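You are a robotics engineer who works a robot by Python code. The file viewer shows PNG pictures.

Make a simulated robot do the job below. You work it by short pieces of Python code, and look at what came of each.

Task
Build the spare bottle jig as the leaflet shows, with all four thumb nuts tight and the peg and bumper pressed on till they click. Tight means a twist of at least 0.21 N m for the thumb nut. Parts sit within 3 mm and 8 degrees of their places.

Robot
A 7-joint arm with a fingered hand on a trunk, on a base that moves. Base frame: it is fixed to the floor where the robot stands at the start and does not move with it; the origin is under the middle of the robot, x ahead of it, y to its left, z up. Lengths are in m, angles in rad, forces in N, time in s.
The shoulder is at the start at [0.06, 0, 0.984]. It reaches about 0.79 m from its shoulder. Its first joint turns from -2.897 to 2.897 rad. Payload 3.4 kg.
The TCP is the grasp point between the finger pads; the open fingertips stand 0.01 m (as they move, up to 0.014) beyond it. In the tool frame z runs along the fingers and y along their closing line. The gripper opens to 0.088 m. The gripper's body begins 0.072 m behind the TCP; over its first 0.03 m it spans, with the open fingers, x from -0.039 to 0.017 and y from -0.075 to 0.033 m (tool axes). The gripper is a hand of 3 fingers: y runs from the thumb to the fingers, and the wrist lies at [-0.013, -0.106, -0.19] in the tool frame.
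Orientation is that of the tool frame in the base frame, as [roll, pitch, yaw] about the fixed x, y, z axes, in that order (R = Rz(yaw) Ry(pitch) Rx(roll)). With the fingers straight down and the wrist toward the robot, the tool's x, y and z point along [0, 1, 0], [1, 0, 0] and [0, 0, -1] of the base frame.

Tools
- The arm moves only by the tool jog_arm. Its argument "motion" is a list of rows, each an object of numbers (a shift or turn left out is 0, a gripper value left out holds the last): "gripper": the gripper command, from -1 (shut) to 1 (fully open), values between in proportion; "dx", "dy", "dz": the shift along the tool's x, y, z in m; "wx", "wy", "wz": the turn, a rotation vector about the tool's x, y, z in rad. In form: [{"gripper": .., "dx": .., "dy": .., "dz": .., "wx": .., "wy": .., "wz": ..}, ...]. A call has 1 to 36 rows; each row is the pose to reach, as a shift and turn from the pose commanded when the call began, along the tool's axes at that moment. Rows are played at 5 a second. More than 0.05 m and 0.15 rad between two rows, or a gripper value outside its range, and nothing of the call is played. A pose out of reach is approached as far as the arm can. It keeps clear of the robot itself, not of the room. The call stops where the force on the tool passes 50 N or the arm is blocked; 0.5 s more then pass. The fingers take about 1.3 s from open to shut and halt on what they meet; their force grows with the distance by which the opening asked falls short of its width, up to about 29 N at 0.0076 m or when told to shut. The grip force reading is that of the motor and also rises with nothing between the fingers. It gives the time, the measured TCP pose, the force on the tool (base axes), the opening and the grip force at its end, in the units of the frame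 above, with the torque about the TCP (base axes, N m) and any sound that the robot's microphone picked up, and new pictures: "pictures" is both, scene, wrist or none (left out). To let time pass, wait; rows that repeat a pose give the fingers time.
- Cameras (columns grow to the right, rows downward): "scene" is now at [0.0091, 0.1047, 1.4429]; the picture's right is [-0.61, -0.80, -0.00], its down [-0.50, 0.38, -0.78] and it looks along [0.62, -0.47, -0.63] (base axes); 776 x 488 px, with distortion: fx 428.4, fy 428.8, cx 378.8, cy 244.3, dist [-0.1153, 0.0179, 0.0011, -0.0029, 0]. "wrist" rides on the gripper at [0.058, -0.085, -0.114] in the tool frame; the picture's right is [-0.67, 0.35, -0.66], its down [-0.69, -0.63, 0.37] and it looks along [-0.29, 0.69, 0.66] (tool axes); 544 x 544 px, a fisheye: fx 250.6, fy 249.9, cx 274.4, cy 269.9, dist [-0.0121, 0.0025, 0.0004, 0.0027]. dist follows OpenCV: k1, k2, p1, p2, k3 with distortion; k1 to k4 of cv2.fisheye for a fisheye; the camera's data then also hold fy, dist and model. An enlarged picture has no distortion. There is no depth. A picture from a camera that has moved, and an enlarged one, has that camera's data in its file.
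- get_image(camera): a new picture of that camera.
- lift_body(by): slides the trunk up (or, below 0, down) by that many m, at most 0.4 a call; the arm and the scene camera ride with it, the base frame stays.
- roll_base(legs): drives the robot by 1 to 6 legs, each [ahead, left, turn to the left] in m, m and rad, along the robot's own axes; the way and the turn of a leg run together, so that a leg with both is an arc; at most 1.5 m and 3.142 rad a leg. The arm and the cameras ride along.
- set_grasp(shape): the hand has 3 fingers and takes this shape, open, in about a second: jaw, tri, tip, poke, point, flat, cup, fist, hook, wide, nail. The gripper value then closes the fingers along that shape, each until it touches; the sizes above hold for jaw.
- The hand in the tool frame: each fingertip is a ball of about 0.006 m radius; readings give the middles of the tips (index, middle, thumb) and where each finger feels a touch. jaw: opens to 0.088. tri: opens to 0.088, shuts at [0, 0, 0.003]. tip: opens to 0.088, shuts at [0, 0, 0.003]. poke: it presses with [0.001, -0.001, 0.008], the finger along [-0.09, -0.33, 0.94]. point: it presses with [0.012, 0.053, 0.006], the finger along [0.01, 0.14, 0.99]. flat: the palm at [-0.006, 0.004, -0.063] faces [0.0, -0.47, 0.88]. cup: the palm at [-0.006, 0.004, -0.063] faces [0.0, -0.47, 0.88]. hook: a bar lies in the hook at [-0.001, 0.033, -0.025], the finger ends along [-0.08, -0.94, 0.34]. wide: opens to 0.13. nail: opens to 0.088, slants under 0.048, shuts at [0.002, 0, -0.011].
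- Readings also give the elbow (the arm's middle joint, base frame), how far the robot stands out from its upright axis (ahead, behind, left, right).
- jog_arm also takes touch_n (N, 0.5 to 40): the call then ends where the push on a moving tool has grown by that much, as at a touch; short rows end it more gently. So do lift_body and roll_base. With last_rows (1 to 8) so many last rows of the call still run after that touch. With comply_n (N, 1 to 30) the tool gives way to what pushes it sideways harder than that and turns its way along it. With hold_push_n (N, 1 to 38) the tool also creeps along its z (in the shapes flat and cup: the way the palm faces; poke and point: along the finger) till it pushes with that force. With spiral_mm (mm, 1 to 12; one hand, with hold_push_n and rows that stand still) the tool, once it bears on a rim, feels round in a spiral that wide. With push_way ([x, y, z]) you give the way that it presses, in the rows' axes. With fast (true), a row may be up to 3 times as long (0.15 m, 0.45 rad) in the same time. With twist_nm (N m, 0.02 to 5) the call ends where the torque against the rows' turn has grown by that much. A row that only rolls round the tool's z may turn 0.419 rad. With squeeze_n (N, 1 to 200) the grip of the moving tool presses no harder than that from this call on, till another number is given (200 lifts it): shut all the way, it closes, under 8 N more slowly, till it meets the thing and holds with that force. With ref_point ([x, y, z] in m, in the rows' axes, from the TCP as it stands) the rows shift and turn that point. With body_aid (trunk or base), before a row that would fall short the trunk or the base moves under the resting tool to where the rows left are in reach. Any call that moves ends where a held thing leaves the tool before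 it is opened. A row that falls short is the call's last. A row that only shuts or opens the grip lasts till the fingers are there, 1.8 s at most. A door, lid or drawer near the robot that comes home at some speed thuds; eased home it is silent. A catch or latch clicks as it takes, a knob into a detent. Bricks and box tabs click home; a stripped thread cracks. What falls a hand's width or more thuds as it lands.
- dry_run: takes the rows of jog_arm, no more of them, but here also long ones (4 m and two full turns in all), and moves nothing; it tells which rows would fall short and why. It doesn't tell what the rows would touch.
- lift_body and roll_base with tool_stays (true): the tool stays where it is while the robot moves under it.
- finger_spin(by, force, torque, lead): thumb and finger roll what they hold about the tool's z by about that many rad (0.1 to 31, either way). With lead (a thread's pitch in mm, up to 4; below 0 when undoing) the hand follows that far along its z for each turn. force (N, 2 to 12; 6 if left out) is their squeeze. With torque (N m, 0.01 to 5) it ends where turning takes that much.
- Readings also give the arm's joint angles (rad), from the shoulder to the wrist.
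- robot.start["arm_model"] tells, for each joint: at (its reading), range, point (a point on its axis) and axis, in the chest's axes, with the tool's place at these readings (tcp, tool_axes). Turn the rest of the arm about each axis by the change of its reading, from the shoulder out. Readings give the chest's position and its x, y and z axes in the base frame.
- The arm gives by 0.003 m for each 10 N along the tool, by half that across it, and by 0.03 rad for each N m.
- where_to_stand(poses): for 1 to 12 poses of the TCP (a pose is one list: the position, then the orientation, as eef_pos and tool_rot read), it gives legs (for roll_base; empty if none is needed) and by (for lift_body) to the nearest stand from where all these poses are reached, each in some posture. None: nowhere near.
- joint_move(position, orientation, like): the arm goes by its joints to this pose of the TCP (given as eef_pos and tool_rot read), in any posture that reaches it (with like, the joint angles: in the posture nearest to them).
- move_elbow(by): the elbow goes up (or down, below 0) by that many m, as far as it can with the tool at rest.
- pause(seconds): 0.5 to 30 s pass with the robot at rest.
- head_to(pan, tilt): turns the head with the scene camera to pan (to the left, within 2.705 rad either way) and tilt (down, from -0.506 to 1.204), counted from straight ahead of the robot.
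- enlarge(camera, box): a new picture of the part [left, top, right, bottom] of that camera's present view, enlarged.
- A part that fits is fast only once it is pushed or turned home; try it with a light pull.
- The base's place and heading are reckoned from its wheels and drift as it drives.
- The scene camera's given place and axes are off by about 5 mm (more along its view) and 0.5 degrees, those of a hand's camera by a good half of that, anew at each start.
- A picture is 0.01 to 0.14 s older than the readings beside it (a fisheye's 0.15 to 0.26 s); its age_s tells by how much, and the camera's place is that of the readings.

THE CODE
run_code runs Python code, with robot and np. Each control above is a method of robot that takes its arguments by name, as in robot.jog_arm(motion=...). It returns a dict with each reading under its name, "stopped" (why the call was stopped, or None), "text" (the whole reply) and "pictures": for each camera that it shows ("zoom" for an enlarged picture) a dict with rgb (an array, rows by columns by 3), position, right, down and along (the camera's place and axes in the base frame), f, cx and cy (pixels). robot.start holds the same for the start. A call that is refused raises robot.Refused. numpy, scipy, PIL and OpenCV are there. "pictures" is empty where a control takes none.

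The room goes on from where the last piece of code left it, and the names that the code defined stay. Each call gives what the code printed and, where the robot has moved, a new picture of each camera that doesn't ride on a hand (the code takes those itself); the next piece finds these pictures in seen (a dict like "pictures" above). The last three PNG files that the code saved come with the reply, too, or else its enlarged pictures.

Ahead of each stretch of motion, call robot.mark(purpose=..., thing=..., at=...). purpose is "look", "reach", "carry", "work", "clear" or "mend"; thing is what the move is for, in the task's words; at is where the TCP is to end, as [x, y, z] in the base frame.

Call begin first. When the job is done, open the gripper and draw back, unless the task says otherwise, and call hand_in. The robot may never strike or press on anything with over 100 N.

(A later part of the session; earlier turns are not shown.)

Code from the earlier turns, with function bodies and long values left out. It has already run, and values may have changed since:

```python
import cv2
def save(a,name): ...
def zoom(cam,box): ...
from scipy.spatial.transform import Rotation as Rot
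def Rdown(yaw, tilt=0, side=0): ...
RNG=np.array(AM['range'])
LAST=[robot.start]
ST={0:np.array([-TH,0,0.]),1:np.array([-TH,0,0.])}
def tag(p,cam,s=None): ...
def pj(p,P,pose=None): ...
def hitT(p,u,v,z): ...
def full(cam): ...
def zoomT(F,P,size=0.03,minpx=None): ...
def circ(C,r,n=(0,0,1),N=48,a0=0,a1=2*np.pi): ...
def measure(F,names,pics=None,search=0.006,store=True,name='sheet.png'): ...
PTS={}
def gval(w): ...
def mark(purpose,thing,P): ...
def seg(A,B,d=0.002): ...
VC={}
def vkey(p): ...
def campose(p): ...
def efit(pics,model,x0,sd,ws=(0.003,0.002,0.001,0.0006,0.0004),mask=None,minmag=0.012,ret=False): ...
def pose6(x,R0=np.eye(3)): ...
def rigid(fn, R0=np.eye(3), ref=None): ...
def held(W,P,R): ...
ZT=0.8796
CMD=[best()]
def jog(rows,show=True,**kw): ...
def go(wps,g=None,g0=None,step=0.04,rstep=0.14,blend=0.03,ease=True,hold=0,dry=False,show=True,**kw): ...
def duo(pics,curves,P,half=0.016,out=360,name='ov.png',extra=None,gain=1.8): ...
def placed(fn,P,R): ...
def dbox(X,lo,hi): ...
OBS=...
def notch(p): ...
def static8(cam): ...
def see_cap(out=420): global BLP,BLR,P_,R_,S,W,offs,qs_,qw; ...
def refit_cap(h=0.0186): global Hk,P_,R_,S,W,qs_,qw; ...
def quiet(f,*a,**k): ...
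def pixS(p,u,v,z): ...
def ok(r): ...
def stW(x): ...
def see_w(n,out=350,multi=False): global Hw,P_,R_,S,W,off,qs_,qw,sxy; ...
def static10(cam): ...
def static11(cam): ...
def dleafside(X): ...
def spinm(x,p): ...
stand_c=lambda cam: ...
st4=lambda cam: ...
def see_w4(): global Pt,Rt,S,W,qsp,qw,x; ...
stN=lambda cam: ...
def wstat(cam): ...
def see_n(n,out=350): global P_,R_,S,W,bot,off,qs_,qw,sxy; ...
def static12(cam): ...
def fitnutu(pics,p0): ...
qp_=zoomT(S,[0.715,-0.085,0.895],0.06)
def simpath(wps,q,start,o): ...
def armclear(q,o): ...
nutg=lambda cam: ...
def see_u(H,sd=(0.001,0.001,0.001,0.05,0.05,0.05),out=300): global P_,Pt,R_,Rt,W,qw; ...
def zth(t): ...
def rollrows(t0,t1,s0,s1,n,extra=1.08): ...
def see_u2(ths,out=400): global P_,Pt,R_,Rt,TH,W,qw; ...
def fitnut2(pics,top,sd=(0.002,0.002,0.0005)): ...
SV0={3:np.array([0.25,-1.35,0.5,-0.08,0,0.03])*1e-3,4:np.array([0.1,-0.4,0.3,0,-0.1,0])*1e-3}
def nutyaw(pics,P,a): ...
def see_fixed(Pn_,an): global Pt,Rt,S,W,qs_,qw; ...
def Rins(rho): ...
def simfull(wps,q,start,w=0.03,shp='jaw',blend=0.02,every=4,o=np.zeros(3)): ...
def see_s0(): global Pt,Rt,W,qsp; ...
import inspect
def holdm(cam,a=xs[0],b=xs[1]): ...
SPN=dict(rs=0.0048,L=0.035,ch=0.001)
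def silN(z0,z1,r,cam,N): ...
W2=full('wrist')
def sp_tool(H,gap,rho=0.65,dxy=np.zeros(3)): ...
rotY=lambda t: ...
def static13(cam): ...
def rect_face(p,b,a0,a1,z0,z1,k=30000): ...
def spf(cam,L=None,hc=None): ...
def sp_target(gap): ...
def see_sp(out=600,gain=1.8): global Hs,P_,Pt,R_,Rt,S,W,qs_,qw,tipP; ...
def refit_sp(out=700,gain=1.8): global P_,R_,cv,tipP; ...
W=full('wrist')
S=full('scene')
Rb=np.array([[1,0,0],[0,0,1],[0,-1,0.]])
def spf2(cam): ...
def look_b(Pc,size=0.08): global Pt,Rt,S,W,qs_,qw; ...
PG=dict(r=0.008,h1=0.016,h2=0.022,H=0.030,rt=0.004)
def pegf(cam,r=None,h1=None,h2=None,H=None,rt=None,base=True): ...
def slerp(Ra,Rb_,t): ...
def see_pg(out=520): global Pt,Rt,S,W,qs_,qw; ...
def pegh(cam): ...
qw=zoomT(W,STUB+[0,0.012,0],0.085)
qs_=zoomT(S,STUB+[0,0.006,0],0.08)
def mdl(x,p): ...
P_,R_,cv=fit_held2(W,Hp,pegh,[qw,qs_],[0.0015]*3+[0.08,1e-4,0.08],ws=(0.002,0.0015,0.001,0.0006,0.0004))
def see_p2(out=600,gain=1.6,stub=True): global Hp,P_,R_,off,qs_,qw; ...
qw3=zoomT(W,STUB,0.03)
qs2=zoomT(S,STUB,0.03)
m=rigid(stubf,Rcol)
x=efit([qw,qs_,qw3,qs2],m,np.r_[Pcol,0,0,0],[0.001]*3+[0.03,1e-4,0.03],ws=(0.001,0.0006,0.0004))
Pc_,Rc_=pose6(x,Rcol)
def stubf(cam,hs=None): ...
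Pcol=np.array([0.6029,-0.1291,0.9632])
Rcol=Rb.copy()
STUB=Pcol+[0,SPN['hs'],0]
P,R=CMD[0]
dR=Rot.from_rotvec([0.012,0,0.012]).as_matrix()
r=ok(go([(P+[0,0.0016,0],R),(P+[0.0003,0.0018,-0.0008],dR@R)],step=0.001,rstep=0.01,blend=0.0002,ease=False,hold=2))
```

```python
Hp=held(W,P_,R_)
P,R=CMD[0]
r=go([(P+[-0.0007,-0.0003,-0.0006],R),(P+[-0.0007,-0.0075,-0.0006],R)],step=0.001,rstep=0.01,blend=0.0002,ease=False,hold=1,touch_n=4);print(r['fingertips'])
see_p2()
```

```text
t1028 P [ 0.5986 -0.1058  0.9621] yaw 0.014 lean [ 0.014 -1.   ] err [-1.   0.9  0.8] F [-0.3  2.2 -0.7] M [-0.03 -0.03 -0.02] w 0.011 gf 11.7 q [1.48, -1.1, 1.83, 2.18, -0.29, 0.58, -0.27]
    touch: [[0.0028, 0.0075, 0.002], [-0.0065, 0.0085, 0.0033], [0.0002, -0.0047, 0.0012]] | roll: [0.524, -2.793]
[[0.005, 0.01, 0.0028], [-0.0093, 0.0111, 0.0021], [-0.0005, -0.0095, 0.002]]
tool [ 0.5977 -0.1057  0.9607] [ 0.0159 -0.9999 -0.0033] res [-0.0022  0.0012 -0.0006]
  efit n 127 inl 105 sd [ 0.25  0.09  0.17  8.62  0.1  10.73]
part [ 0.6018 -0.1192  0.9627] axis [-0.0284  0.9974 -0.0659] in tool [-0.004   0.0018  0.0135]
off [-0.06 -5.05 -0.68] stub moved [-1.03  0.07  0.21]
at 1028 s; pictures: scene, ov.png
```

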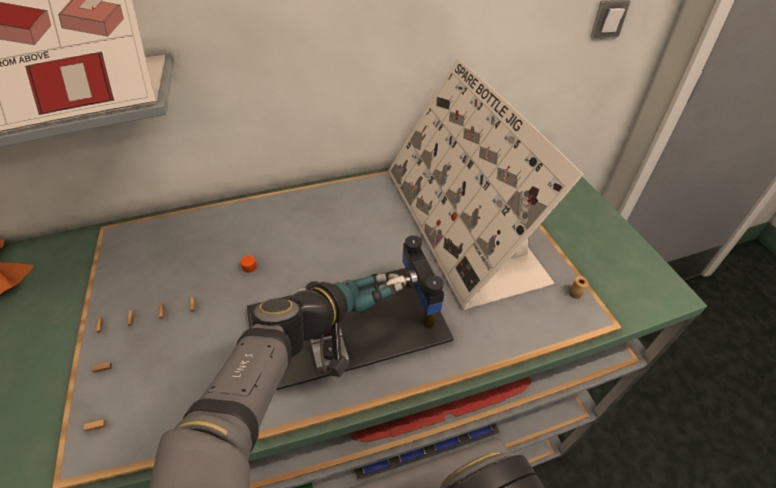

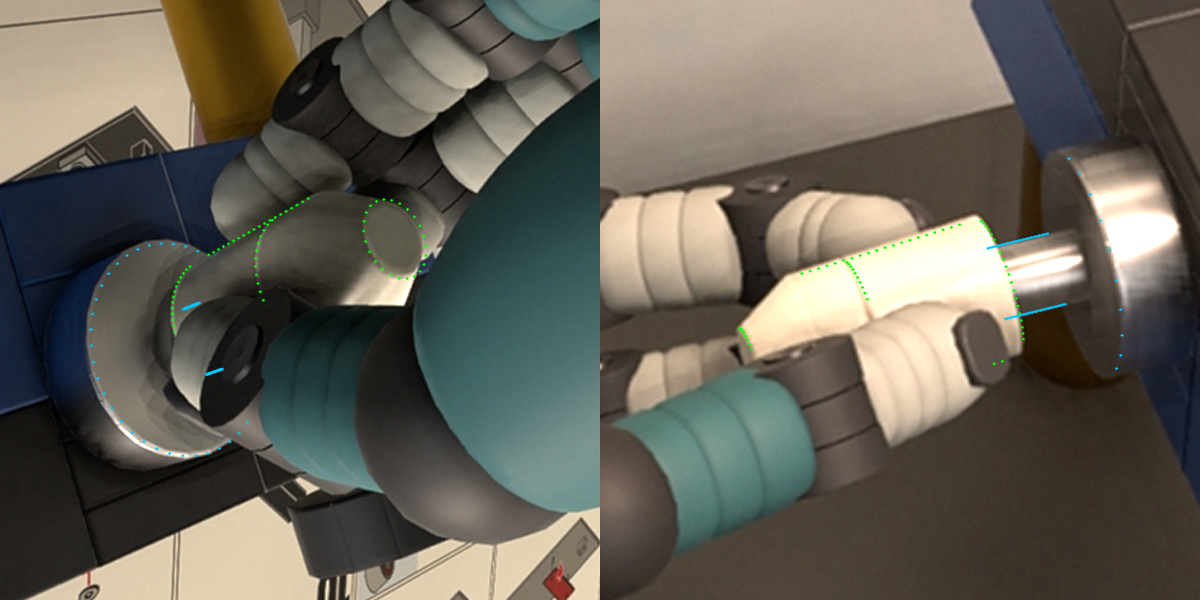

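```python
Hp=held(W,P_,R_)
P,R=CMD[0]
r=go([(P+[0.0006,-0.001,0.001],R),(P+[0.0006,-0.0125,0.001],R)],step=0.0012,rstep=0.01,blend=0.0002,ease=False,hold=1,touch_n=8);print(r['fingertips']);print(r['text'][-400:])
see_p2()
```

```text
t1031 STOP: stopped in row 12: the force on the tool changed by as much as was asked; the commanded po P [ 0.6002 -0.1128  0.9605] yaw 0.018 lean [ 0.019 -1.   ] err [0. 0. 0.] F [0.1 3.4 0.8] M [ 0.01 -0.01 -0.01] w 0.0114 gf 12.1 q [1.49, -1.11, 1.82, 2.19, -0.29, 0.55, -0.27]
    touch: [[0.0034, 0.007, 0.003], [-0.0057, 0.0094, 0.0018], [-0.0006, -0.0064, 0.0022]] | roll: [0.524, -2.967]
[[0.0042, 0.0097, 0.0032], [-0.0093, 0.0111, 0.0021], [0.0002, -0.01, 0.0021]]
obot x, y, heading: [0.1545, -0.1214, -0.233]
stands out: [0.47, 0.274, 0.313, 0.279]
chest position: [0.1511, -0.1203, 1.0553]
chest axes: [[0.9737, -0.2279, 0.0006], [0.2279, 0.9737, -0.0015], [-0.0002, 0.0016, 1.0]]
head pan, tilt: [-0.302, 0.798]
stopped in row 12: the force on the tool changed by as much as was asked; the commanded pose now lies on the row's line, as far along as the tool got
tool [ 0.5985 -0.1121  0.9607] [ 0.0169 -0.9998 -0.0079] res [-0.0019  0.0009 -0.0002]
  efit n 123 inl 104 sd [ 0.23  0.09  0.2   9.22  0.1  11.23]
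part [ 0.6027 -0.1252  0.9631] axis [-0.0325  0.9982 -0.0498] in tool [-0.0044  0.0017  0.0132]
off [ -0.74 -10.88   0.06] stub moved [ 0.53 -0.14 -0.18]
at 1031 s; pictures: scene, ov.png
```

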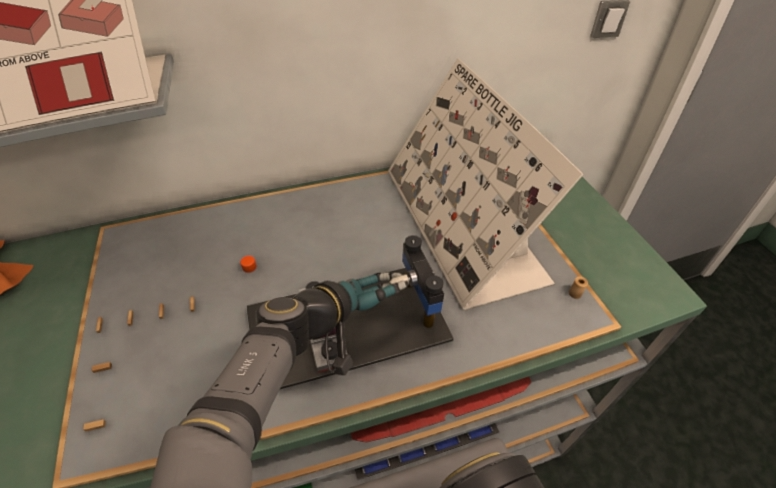

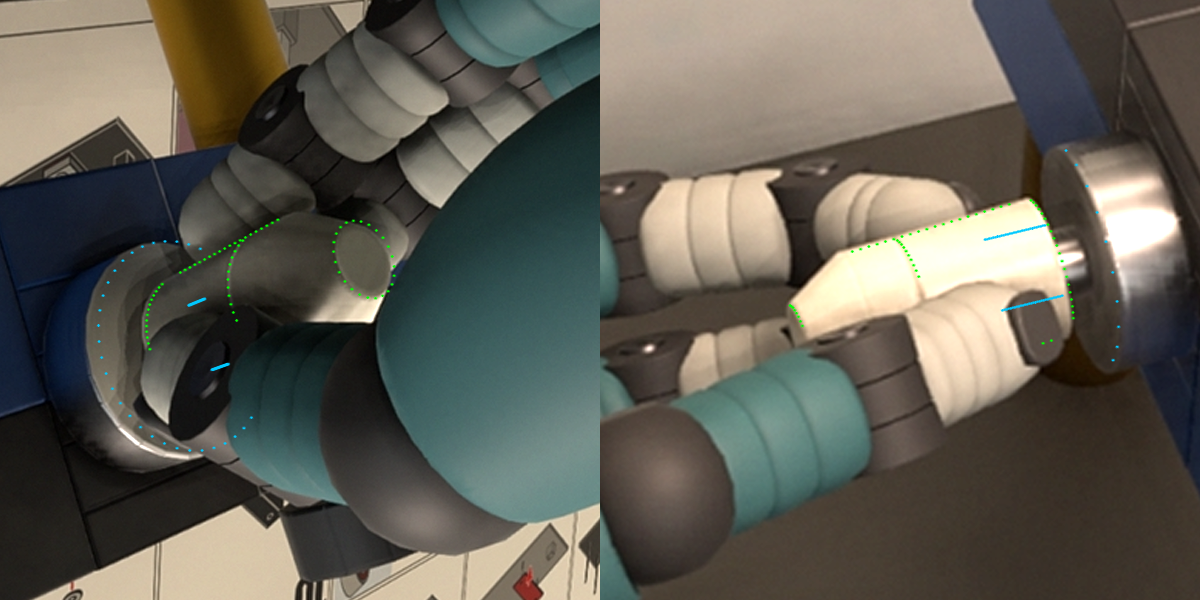

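```python
Hp=held(W,P_,R_)
P,R=CMD[0]
r=go([(P+[0.0004,-0.001,0.0007],R),(P+[0.0004,-0.011,0.0007],R)],step=0.0012,rstep=0.01,blend=0.0002,ease=False,hold=1,touch_n=15);print(r['fingertips']);print(r['text'][-300:])
see_p2()
```

```text
t1033 P [ 0.6012 -0.1184  0.9623] yaw 0.026 lean [ 0.022 -1.   ] err [0.2 5.6 0.1] F [ 0.2 12.1 -0.2] M [0.03 0.02 0.02] w 0.0108 gf 12.0 q [1.5, -1.1, 1.81, 2.21, -0.3, 0.52, -0.27]
    touch: [[0.0029, 0.0072, 0.0025], [-0.0072, 0.0081, 0.0026], [0.0001, -0.0057, 0.0022]] | roll: [0.524, -2.967] | heard: snap
[[0.0042, 0.0097, 0.0032], [-0.0093, 0.0111, 0.0021], [0.0002, -0.01, 0.0021]]
 travel left (down, up): [-0.528, 0.062]
robot x, y, heading: [0.1546, -0.1213, -0.233]
stands out: [0.47, 0.274, 0.314, 0.279]
chest position: [0.1512, -0.1183, 1.0541]
chest axes: [[0.9738, -0.2276, 0.0006], [0.2276, 0.9737, -0.0027], [0.0, 0.0028, 1.0]]
head pan, tilt: [-0.302, 0.798]
heard: snap
tool [ 0.599  -0.1178  0.9609] [ 0.0269 -0.9996 -0.0047] res [-0.0018  0.0045 -0.0008]
  efit n 111 inl 94 sd [ 0.23  0.11  0.21 10.91  0.1  11.53]
part [ 0.6032 -0.1314  0.9632] axis [ 0.0076  0.9992 -0.0382] in tool [-0.0043  0.0016  0.0136]
off [  0.02 -16.77  -0.02] stub moved [ 0.26 -0.4   0.05]
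at 1033 s; pictures: scene, ov.png
```

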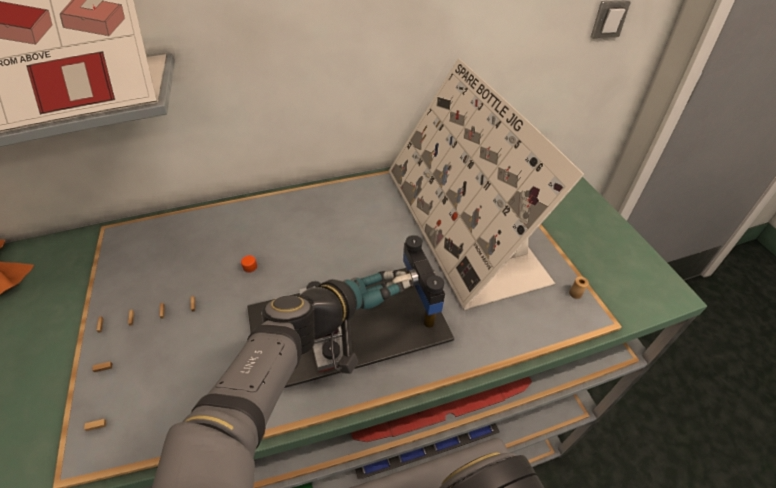

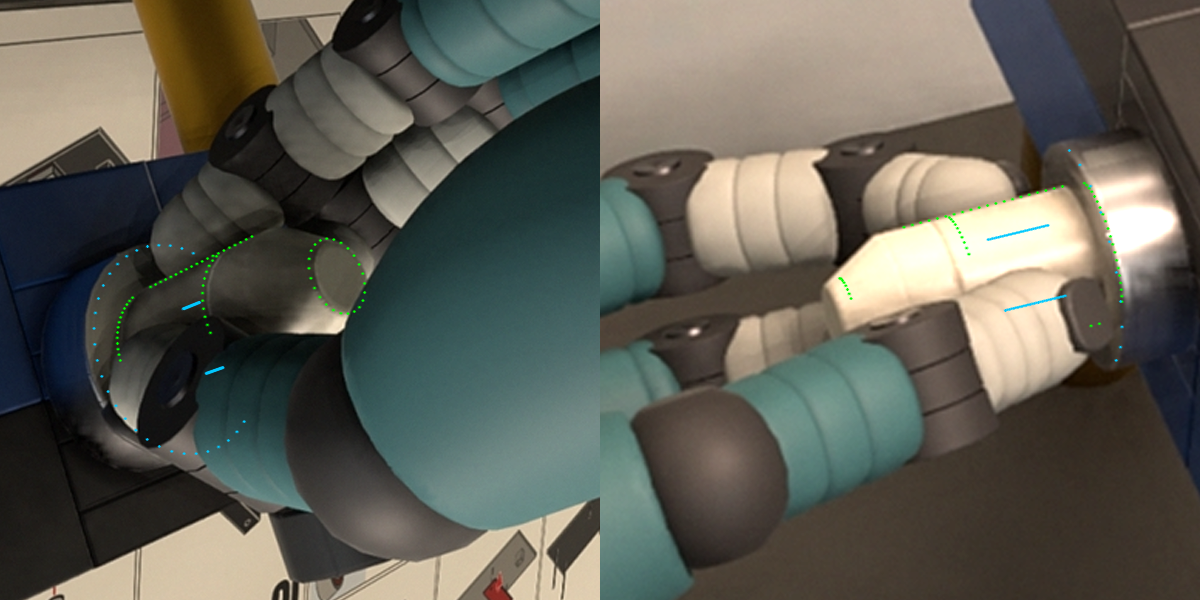

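```python
P,R=CMD[0];print(P)
r=go([(P+[0,0.0075,0],R)],step=0.002,rstep=0.01,blend=0.0002,ease=False,hold=2);print(r['fingertips'])
look_b(STUB+[0,-0.008,0],0.085)
duo([qw,qs_],None,STUB+[0,-0.010,0],0.028,out=600,gain=1.6,extra=lambda p:placed(stubf,np.array([0.6022,-0.1296,0.9632]),Rb)(campose(p)[1])[2:]+static11(campose(p)[1]))
```

```text
[ 0.6008 -0.1223  0.9616]
t1035 P [ 0.5995 -0.1167  0.9622] yaw 0.018 lean [ 0.017 -1.   ] err [-0.7 -2.2  0.3] F [-0.1  1.9  1.1] M [-0.   -0.04  0.03] w 0.0102 gf 12.5 q [1.5, -1.11, 1.82, 2.2, -0.3, 0.54, -0.27]
    mean force: [0.81, 2.32, 1.74] | touch: [[0.003, 0.0068, 0.0023], [-0.0065, 0.0095, 0.003], [0.0003, -0.0053, 0.0026]] | roll: [0.524, -2.967]
[[0.0042, 0.0097, 0.0032], [-0.009, 0.0107, 0.0036], [0.0002, -0.01, 0.0021]]
tool [ 0.5991 -0.1163  0.9608] [ 0.0183 -0.9998 -0.005 ] res [-0.0015 -0.0008 -0.0009]
at 1035 s; pictures: scene, ov.png
```

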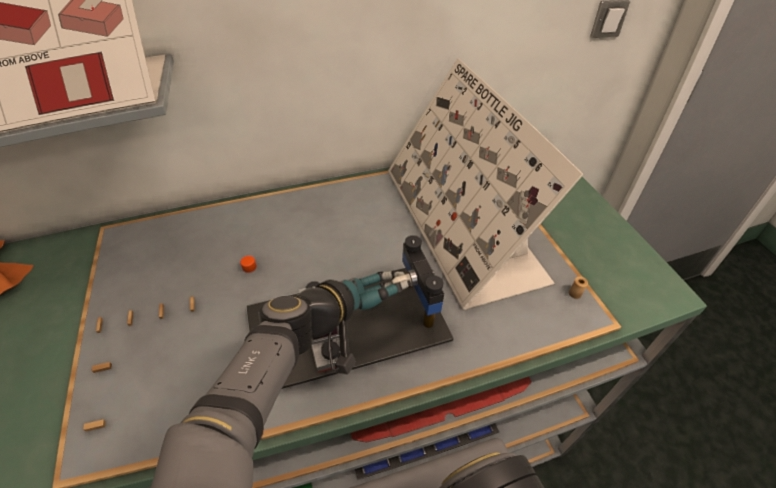

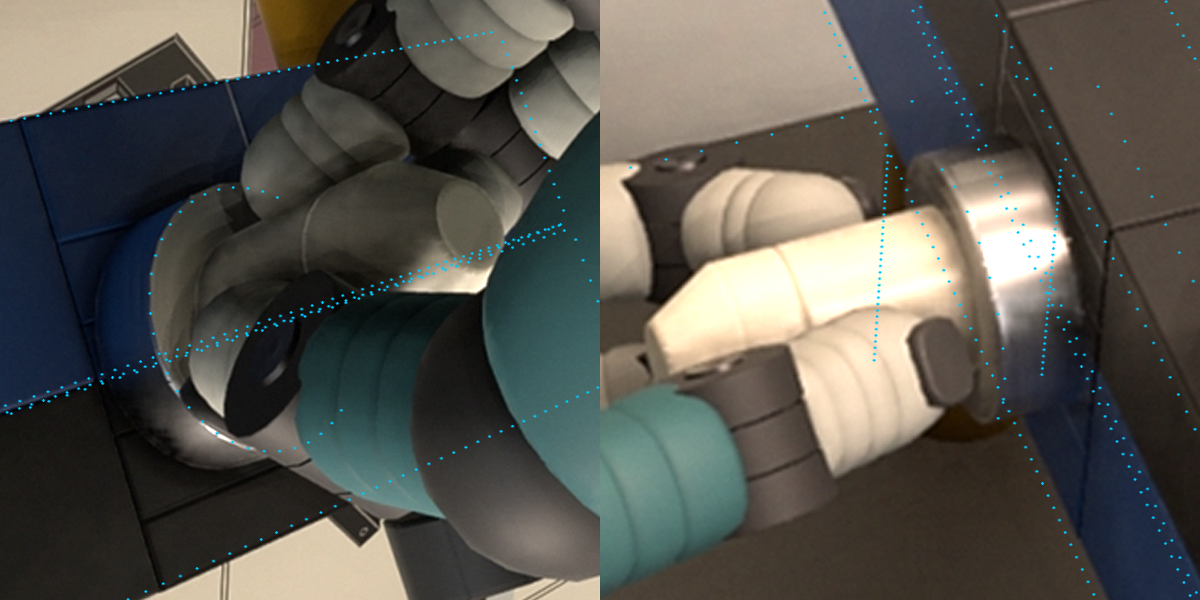

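```python
P,R=CMD[0]
r=go([(P+[0.0003,0.0032,0.0004],R)],step=0.0016,rstep=0.01,blend=0.0002,ease=False,hold=2);print(r['fingertips'])
look_b(STUB+[0,-0.008,0],0.085)
duo([qw,qs_],None,STUB+[0,-0.010,0],0.028,out=600,gain=1.6,extra=lambda p:placed(stubf,np.array([0.6022,-0.1296,0.9632]),Rb)(campose(p)[1])[2:])
```

```text
t1036 P [ 0.6004 -0.1144  0.9613] yaw 0.019 lean [ 0.019 -1.   ] err [-0.4 -2.2 -0.5] F [-0.2 -0.   0.1] M [0.06 0.   0.03] w 0.011 gf 8.6 q [1.49, -1.1, 1.82, 2.19, -0.29, 0.55, -0.27]
    mean force: [-0.3, 0.46, -0.06] | touch: [[0.0027, 0.0072, 0.003], [-0.0075, 0.0091, 0.0033], [-0.0002, -0.0046, 0.002]] | roll: [0.524, -2.967]
[[0.0059, 0.0101, 0.003], [-0.01, 0.0119, 0.0029], [0.0012, -0.0084, 0.0022]]
tool [ 0.5983 -0.1141  0.9612] [ 0.0169 -0.9998 -0.0064] res [-0.0025 -0.0012 -0.0008]
at 1036 s; pictures: scene, ov.png
```

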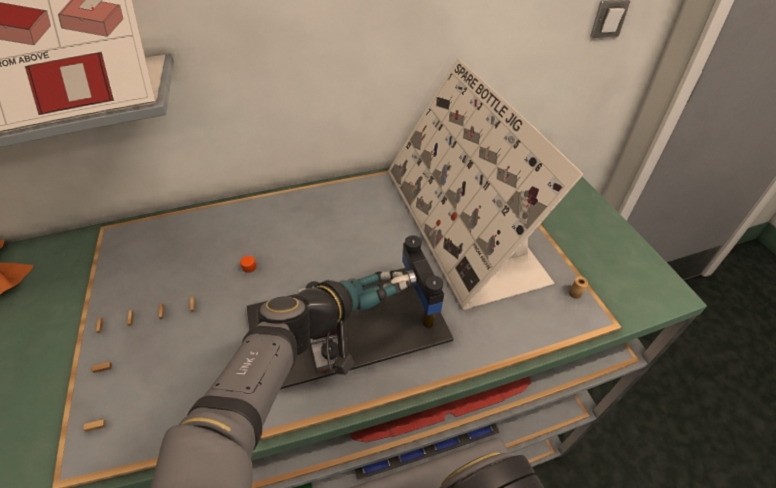

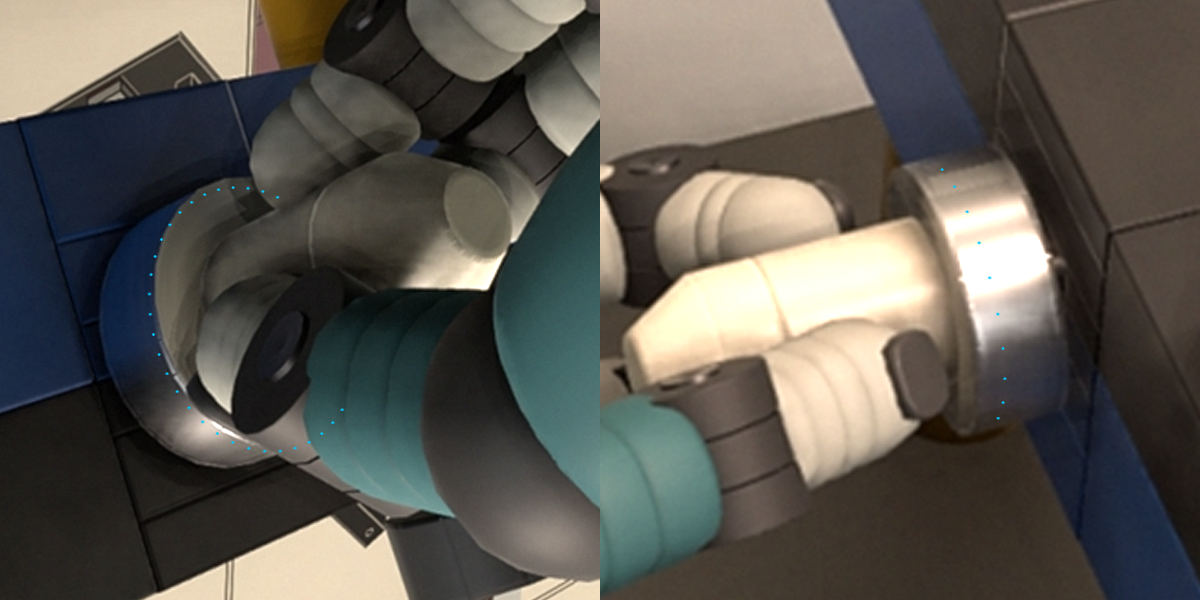

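```python
P,R=CMD[0]
r=go([(P+[0.0006,-0.006,0.0004],R)],step=0.0012,rstep=0.01,blend=0.0002,ease=False,hold=1,touch_n=3)
mark('clear','peg',CMD[0][0])
r=jog([dict(gripper=gval(0.022)),dict(gripper=gval(0.034)),dict(gripper=gval(0.034))])
look_b(STUB+[0,-0.008,0],0.085)
duo([qw,qs_],None,STUB+[0,-0.010,0],0.028,out=600,gain=1.6,extra=lambda p:placed(stubf,np.array([0.6022,-0.1296,0.9632]),Rb)(campose(p)[1])[2:])
```

```text
t1037 STOP: stopped in row 6: the force on the tool changed by as much as was asked; the commanded pos P [ 0.6014 -0.1175  0.9618] yaw 0.019 lean [ 0.019 -1.   ] err [0. 0. 0.] F [ 0.2  1.7 -0.4] M [-0.01  0.01 -0.02] w 0.0117 gf 12.0 q [1.5, -1.1, 1.82, 2.2, -0.3, 0.54, -0.27]
    touch: [[0.0032, 0.0067, 0.0022], [-0.0074, 0.0085, 0.0031], [0.0, -0.0049, 0.0023]] | roll: [0.524, -2.967]
t1039 P [ 0.6014 -0.1179  0.9618] yaw 0.019 lean [ 0.019 -1.   ] err [-0.1 -0.3  0. ] F [ 0.5  0.  -0.9] M [ 0.02 -0.01  0.04] w 0.0339 gf 0.1 q [1.5, -1.1, 1.82, 2.2, -0.3, 0.54, -0.27]
    mean force: [0.15, 0.3, 0.14] | roll: [0.524, -2.967]
tool [ 0.5996 -0.1171  0.9613] [ 0.0177 -0.9998 -0.0028] res [-0.0021  0.0003 -0.0008]
at 1039 s; pictures: scene, ov.png
```

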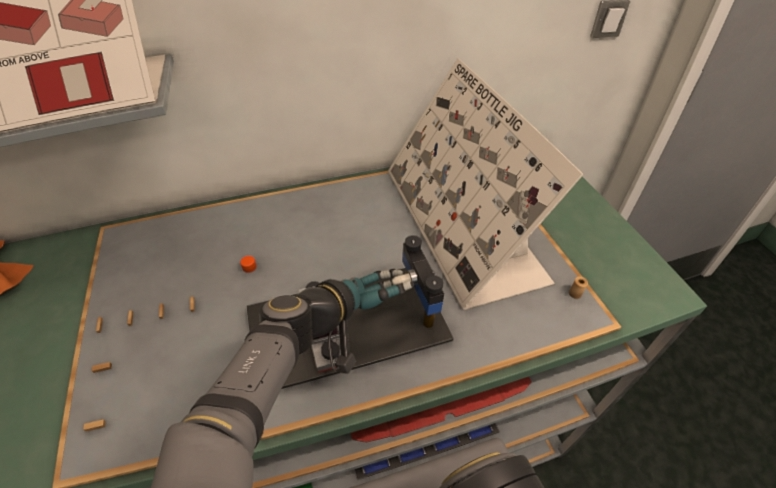

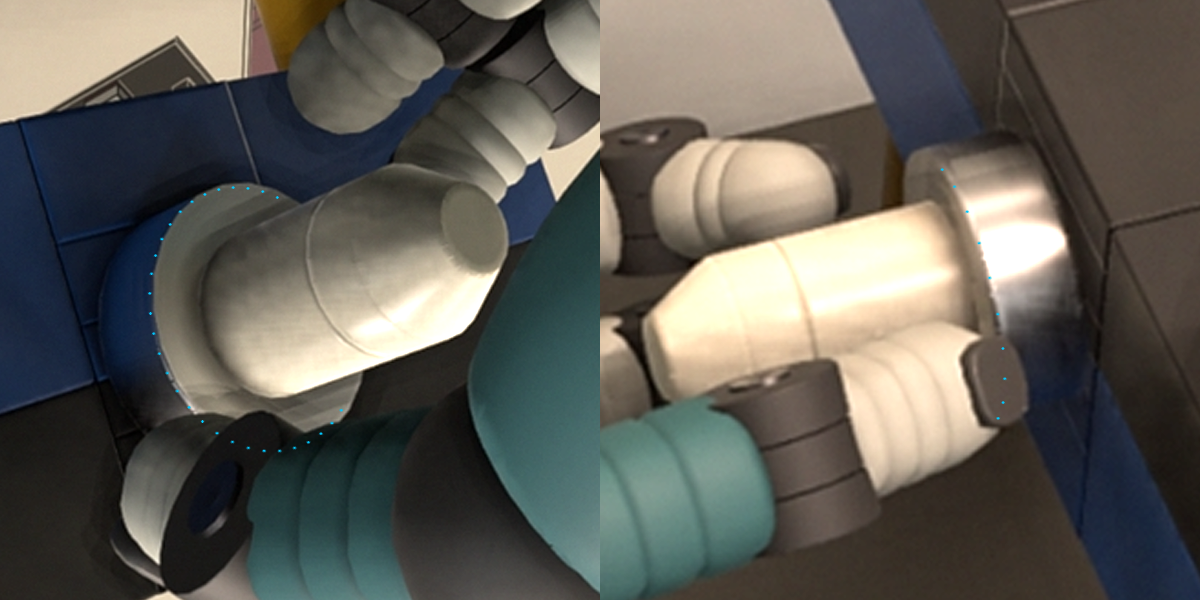

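```python
S0=robot.start['pictures']['scene']
print(S0.keys(), ST)
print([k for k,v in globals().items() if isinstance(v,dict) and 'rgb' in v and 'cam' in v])
def foot(p,b0=-0.08,b1=-0.5):
    im=np.clip(p['rgb'].astype(float)*1.6,0,255).astype(np.uint8).copy()
    for z,col in ((0,(0,255,0)),(0.3,(255,255,0))):
        for b in (b1,):
            C=circ([0.12,b,z],0.31,N=90)
            R_1,o=campose(p)
            for c in C:
                if ((c-o)@R_1)[2]>0.45*np.linalg.norm(c-o):
                    q=pj(p,c)
                    if np.abs(q).max()<2000: cv2.circle(im,(int(q[0]),int(q[1])),2,col,-1)
    return im
S0t=dict(S0);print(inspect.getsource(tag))
save(foot(S),'a.png');save(foot(W),'b.png');save(S0['rgb']*1.5,'c.png')
```

```text
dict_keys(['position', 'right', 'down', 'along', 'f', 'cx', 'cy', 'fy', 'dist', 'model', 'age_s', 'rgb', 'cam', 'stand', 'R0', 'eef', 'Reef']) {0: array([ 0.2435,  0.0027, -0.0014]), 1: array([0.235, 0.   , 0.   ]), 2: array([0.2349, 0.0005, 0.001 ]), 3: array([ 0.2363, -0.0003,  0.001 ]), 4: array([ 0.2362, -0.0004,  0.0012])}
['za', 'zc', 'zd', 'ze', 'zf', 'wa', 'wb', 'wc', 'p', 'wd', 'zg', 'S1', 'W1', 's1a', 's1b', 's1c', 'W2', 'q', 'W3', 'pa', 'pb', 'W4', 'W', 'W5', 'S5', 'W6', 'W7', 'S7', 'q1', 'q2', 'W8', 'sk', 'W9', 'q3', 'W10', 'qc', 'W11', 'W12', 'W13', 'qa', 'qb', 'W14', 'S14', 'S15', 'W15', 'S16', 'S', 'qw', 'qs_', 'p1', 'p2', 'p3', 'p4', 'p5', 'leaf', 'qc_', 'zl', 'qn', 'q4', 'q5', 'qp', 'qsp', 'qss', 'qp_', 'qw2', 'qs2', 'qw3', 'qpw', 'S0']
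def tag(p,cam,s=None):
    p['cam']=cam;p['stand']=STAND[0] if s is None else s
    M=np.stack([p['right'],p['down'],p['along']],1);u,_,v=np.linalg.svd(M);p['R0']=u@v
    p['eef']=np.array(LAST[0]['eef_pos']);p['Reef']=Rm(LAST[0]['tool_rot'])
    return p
at 1039 s; pictures: a.png, b.png, c.png
```

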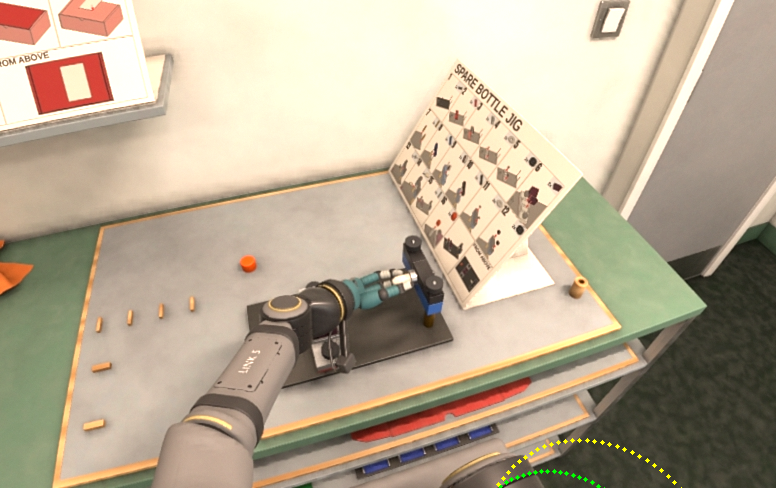

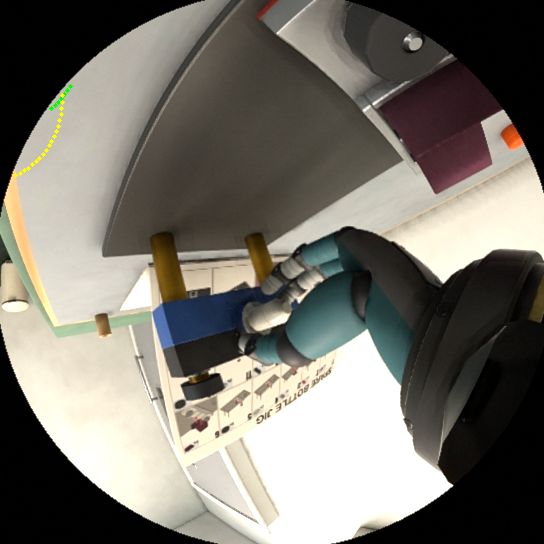

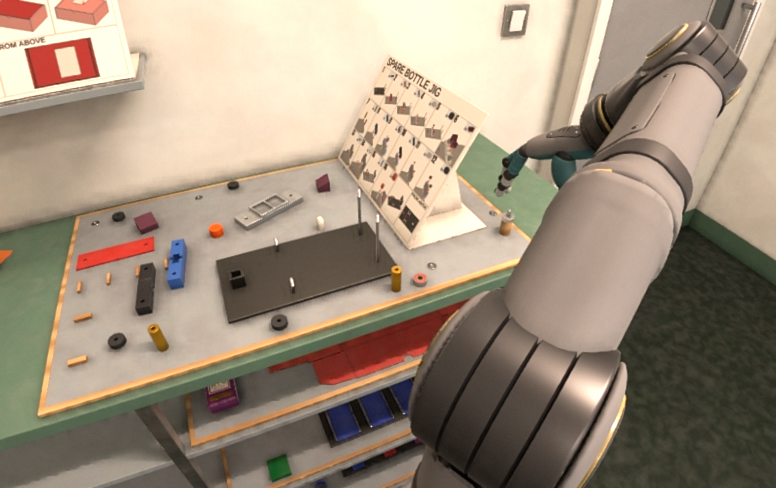

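```python
W0=robot.start['pictures']['wrist'];print(W0.keys())
def foot2(p):
    im=np.clip(p['rgb'].astype(float)*1.8,0,255).astype(np.uint8).copy();R_1,o=campose(p)
    for z,col in ((0,(0,255,0)),(0.4,(255,255,0))):
        for c in circ([0.12,-0.5,z],0.31,N=90):
            if ((c-o)@R_1)[2]>0.3*np.linalg.norm(c-o):
                q=pj(p,c);cv2.circle(im,(int(q[0]),int(q[1])),2,col,-1)
    return im
save(np.concatenate([foot2(W0),foot2(W2)],1),'a.png')
print(qp_['cam'],campose(qp_)[1]);save(qp_['rgb']*1.8,'b.png')
```

```text
dict_keys(['position', 'right', 'down', 'along', 'f', 'cx', 'cy', 'fy', 'dist', 'model', 'age_s', 'rgb'])
Traceback (most recent call last):
  File "code353", line 9, in <module>
    save(np.concatenate([foot2(W0),foot2(W2)],1),'a.png')
                         ~~~~~^^^^
  File "code353", line 3, in foot2
    im=np.clip(p['rgb'].astype(float)*1.8,0,255).astype(np.uint8).copy();R_1,o=campose(p)
                                                                               ~~~~~~~^^^
  File "code39", line 5, in campose
    c=CAL[p['cam']];S=ST[p['stand']];v=VC.get(vkey(p),np.zeros(6))
          ~^^^^^^^
KeyError: 'cam'
at 1039 s; pictures: none, as the robot has not moved
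```

```python
W0=tag(dict(W0),'wrist',0)
save(np.concatenate([foot2(W0),foot2(W2)],1),'a.png')
print(qp_['cam'],campose(qp_)[1]);save(qp_['rgb']*1.8,'b.png')
```

```text
scene [ 0.1336 -0.0748  1.4956]
at 1039 s; pictures: a.png, b.png
```

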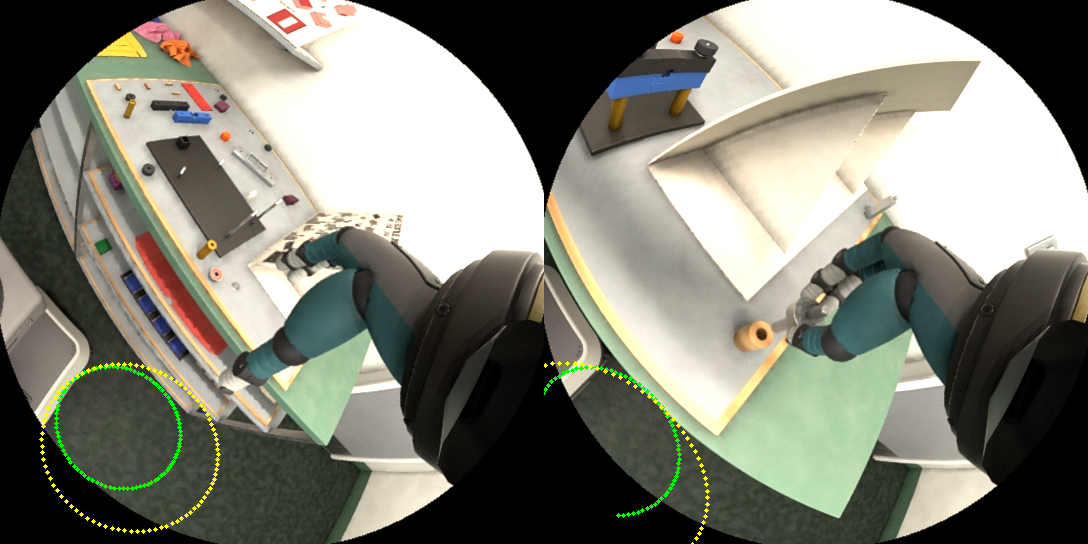

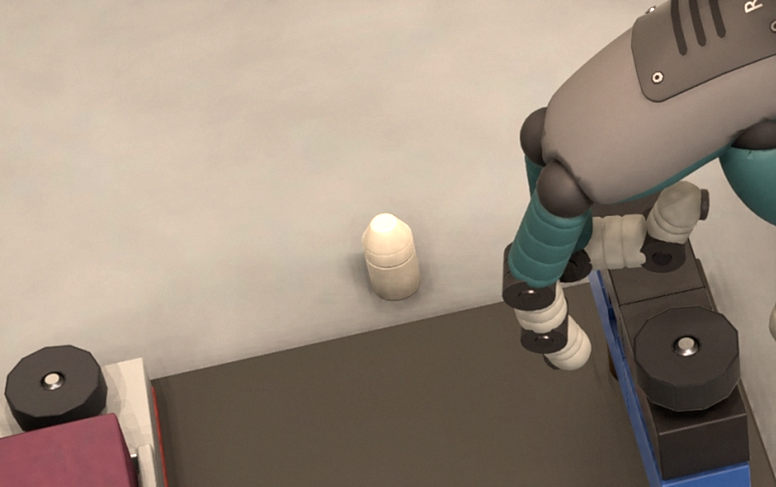

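```python
z1=tag(zoom('scene',[440,280,740,488]),'scene');im=np.clip(z1['rgb'].astype(float)*2.2,0,255).astype(np.uint8).copy()
for a in (0.45,0.5,0.55):
    for c in seg([a,-0.9,0],[a,-0.2,0],0.01):
        q=pj(z1,c);cv2.circle(im,(int(q[0]),int(q[1])),1,(0,255,0),-1)
for c in seg([0.432,-0.9,ZT],[0.432,-0.2,ZT],0.01):
    q=pj(z1,c);cv2.circle(im,(int(q[0]),int(q[1])),1,(255,0,0),-1)
save(im,'a.png')
im=cv2.resize(np.clip(W0['rgb'].astype(float)*2.2,0,255).astype(np.uint8),None,fx=2,fy=2,interpolation=cv2.INTER_CUBIC)
for a in (0.45,0.5,0.55):
    for c in seg([a,-0.9,0],[a,0.6,0],0.02):
        q=pj(W0,c)*2+0.5;cv2.circle(im,(int(q[0]),int(q[1])),1,(0,255,0),-1)
save(im[400:1088,0:800],'b.png');print(LAST[0]['stands out'],LAST[0]['robot x, y, heading'])
```

```text
[0.478, 0.274, 0.312, 0.279] [0.1546, -0.1213, -0.233]
at 1039 s; pictures: a.png, b.png
```

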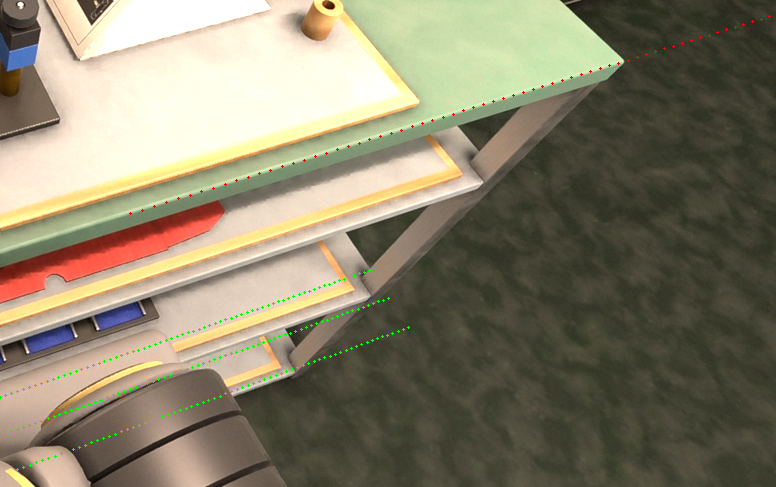

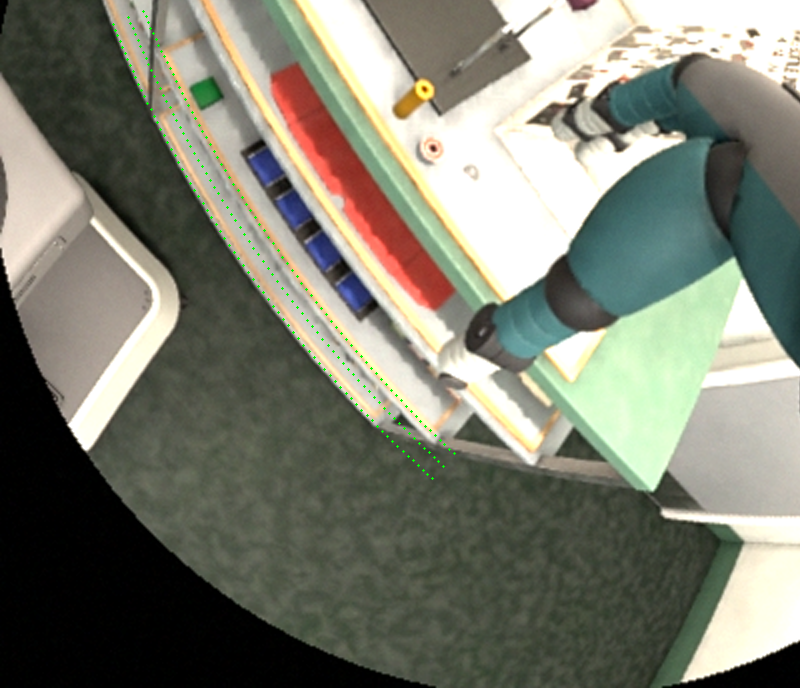

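```python
print(robot.start.get('stands out')); print(RNG.T)
def Rside(psi,t):
    y=np.array([-np.sin(psi),np.cos(psi),0]);z=np.array([np.cos(psi)*np.cos(t),np.sin(psi)*np.cos(t),-np.sin(t)]);return np.stack([np.cross(y,z),y,z],1)
OBS['stub']=lambda X:np.minimum(dbox(X,[0.5888,-0.138,0.951],[0.6149,-0.129,0.977]),dbox(X,[0.594,-0.138,0.955],[0.610,-0.100,0.971]))
OBS.pop('peg',None)
OBS['spin']=lambda X:np.hypot(np.maximum(np.hypot(X[:,0]-0.5409,X[:,1]+0.4389)-0.012,0),np.maximum(X[:,2]-0.915,0))
P,R=CMD[0]
Ptr=np.array([0.49,-0.30,1.06]);Rtr=Rdown(0.55)
w5=[(P+[0,0.030,0.002],R),([0.615,-0.078,1.01],R@rotY(0.2)),([0.625,-0.078,1.04],Rins(0.65)@rotY(0.5)),([0.595,-0.12,1.075],Rdown(0.3,0,-0.3)),([0.505,-0.225,1.065],Rdown(0.5)),(Ptr,Rtr)]
w5=[(np.array(a,float),b) for a,b in w5]
qe=simfull(w5,np.array(LAST[0]['joint angles']),CMD[0],w=0.034,shp='jaw',every=5,blend=0.015)
POST=np.array([0.916,-0.457,ZT])
for db in (-0.34,-0.40):
  o=np.array([0,-db,0])
  for psi in (-0.7,-0.35,0,0.35):
    for t in (0.5,0.75):
        Rg=Rside(psi,t);Pg=POST+[0,0,0.06]
        ww=[(np.array([0.66,-0.58,1.06]),slerp(Rtr,Rg,0.5)),(Pg-0.07*Rg[:,2],Rg),(Pg,Rg)]
        print(db,psi,t,end=' ');q=simfull(ww,qe,(Ptr-o,Rtr),w=0.04,shp='jaw',every=0,o=o)
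```

```text
[0.293, 0.245, 0.238, 0.361]
[[-2.8623 -1.4661 -2.5656  0.0349 -2.8623 -2.0071 -3.002 ]
 [ 2.8623  2.0595  2.5656  2.5656  2.8623  2.0071  3.002 ]]
   0 [ 0.602 -0.098  0.964] [ 1.47 -1.1   1.83  2.16 -0.29  0.6  -0.27] 0.0 [0.24 0.16 1.17]
   5 [ 0.618 -0.078  1.02 ] [ 1.6  -0.84  1.76  1.9  -0.2   0.91 -0.41] 0.0 [0.27 0.12 1.23]
   10 [ 0.621 -0.084  1.045] [ 1.64 -0.64  1.69  1.82 -0.1   0.99 -0.44] 0.0 [0.28 0.08 1.26]
   15 [ 0.61  -0.099  1.057] [ 1.26 -0.41  1.26  2.   -0.05  0.81 -0.44] 0.0001 [0.24 0.02 1.3 ]
   20 [ 0.599 -0.114  1.07 ] [ 0.86 -0.42  0.69  2.16  0.31  0.67 -0.74] 0.0 [ 0.2 -0.   1.3]
   25 [ 0.557 -0.164  1.071] [ 0.68 -0.4   0.18  2.23  0.62  0.85 -1.24] 0.0 [ 0.18 -0.03  1.31]
   30 [ 0.502 -0.242  1.064] [ 0.75 -0.2  -0.14  2.09  0.66  1.21 -1.62] 0.0 [ 0.22 -0.07  1.32]
   33 [ 0.49 -0.3   1.06] [ 0.8  -0.03 -0.23  1.92  0.67  1.32 -1.78] 0.0 [ 0.25 -0.1   1.32]
err 0.0001 margin [1.14 0.37 0.74 0.33 2.2  0.69 1.23] {'blue': (29, 'thumb', 0), 'crad': (0, 'body', 0), 'stub': (5, 'index', 0), 'arm': (57, '', 0)}
-0.34 -0.7 0.5 err 0.0002 margin [2.05 0.91 1.48 0.56 0.38 0.76 0.  ] {'arm': (-49, '', 24), 'strut': (-23, 'wrist', 23), 'leaf': (6, 'wrist', 22)}
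-0.34 -0.7 0.75 err 0.0001 margin [2.08 1.17 2.36 0.62 2.04 0.75 1.11] {'arm': (7, '', 23), 'strut': (-10, 'index', 22), 'leaf': (6, 'wrist', 22)}
-0.34 -0.35 0.5 err 0.0003 margin [1.74 0.91 1.38 0.6  1.28 0.74 0.  ] {'arm': (61, '', 25), 'strut': (-4, 'index', 22)}
-0.34 -0.35 0.75 err 0.0001 margin [2.08 1.09 2.34 0.64 1.79 0.73 0.46] {'arm': (60, '', 25), 'strut': (3, 'index', 22)}
-0.34 0 0.5 err 0.0002 margin [1.93 0.86 1.67 0.63 1.52 0.72 0.  ] {'arm': (61, '', 26), 'strut': (15, 'index', 26)}
-0.34 0 0.75 err 0.0001 margin [2.08 0.82 2.36 0.51 1.83 0.72 0.34] {'arm': (81, '', 25), 'strut': (17, 'index', 25)}
-0.34 0.35 0.5 err 0.0186 margin [2.07 0.6  2.04 0.21 1.69 0.69 0.  ] {'arm': (57, '', 26), 'strut': (28, 'index', 27)}
-0.34 0.35 0.75 err 0.0377 margin [2.07 0.72 2.35 0.21 1.89 0.5  0.33] {'arm': (87, '', 26), 'strut': (28, 'index', 26)}
-0.4 -0.7 0.5 err 0.0002 margin [2.09 1.05 1.72 0.46 1.66 0.76 0.58] {'arm': (11, '', 23), 'strut': (-23, 'wrist', 24), 'leaf': (6, 'wrist', 23)}
-0.4 -0.7 0.75 err 0.0002 margin [2.09 1.18 2.34 0.54 2.11 0.75 1.23] {'arm': (11, '', 23), 'strut': (-10, 'index', 24), 'leaf': (7, 'wrist', 23)}
-0.4 -0.35 0.5 err 0.0002 margin [2.04 0.83 1.38 0.49 0.43 0.75 0.  ] {'arm': (-6, '', 23), 'strut': (-4, 'index', 23)}
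-0.4 -0.35 0.75 err 0.0001 margin [2.09 1.12 2.28 0.57 1.83 0.74 0.55] {'arm': (80, '', 23), 'strut': (3, 'index', 23)}
-0.4 0 0.5 err 0.0002 margin [1.94 0.89 1.58 0.54 1.43 0.73 0.  ] {'arm': (61, '', 26), 'strut': (15, 'index', 26)}
-0.4 0 0.75 err 0.0001 margin [2.08 0.94 2.36 0.61 1.81 0.72 0.36] {'arm': (97, '', 26), 'strut': (17, 'index', 26)}
-0.4 0.35 0.5 err 0.0045 margin [2.08 0.57 1.9  0.21 1.63 0.71 0.  ] {'arm': (53, '', 27), 'strut': (28, 'index', 27)}
-0.4 0.35 0.75 err 0.0264 margin [2.08 0.7  2.36 0.21 1.86 0.64 0.34] {'arm': (82, '', 24), 'strut': (28, 'index', 26)}
at 1039 s; pictures: none, as the robot has not moved
```

```python
mark('clear','peg',Ptr)
r=ok(go(w5,step=0.028,rstep=0.11,blend=0.015,hold=0))
S=full('scene');VC[vkey(S)]=SV0[4].copy()
q2=zoomT(S,[0.6,-0.13,0.96],0.1);save(q2['rgb']*1.6,'s.png');print(r['stands out'])
```

```text
t1045 P [ 0.4881 -0.3015  1.0593] yaw 0.545 lean [0.002 0.002] err [-1.  -1.2 -1. ] F [-0.   0.2 -0.1] M [0.02 0.01 0.02] w 0.0339 gf 0.0 q [0.78, -0.03, -0.26, 1.92, 0.66, 1.31, -1.77]
    roll: [4.014, -1.745]
[0.366, 0.274, 0.274, 0.338]
at 1045 s; pictures: scene, s.png
```

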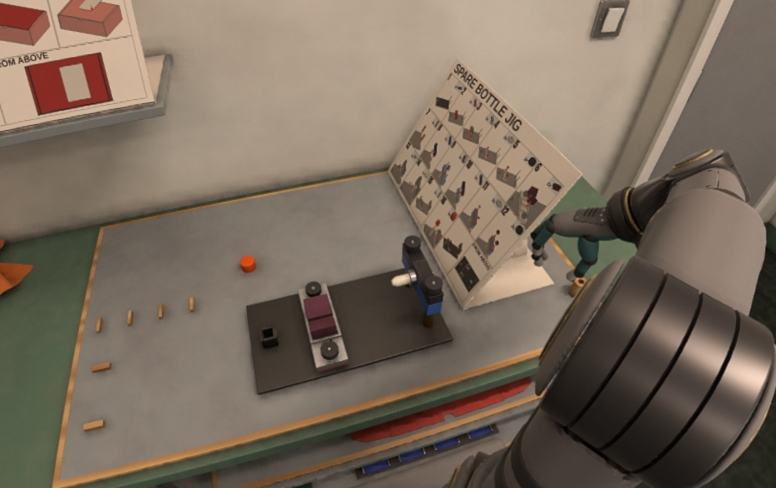

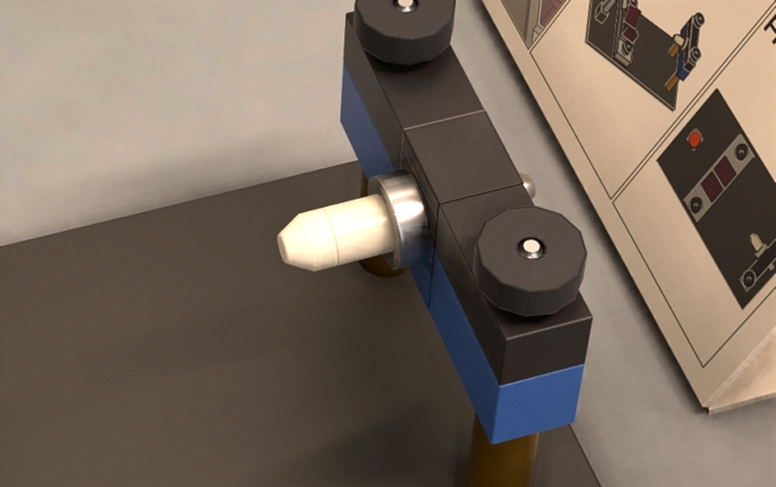

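```python
ms=measure(S,['studN','studF','rodN','rodF'],search=0.004)
for n,o in ms.items(): print(n,((hitT(o['pic'],*o['uv'],PTS[n][2])-PTS[n])*1000).round(2))
qk=zoomT(S,[0.602,0.108,0.905],0.05);qb=zoomT(S,[0.775,0.128,0.89],0.05)
duo([qk],None,np.array([0.602,0.108,0.905]),0.03,out=600,gain=3.0,name='a.png');duo([qb],None,np.array([0.775,0.128,0.89]),0.03,out=600,gain=1.5,name='b.png')
S4=S; qk4=qk; qb4=qb
```

```text
studN [ 0.72 -2.35  0.  ]
studF [ 0.77 -1.58  0.  ]
rodN [ 1.98 -2.08  0.  ]
rodF [ 2.06 -1.27  0.  ]
at 1045 s; pictures: sheet.png, a.png, b.png
```

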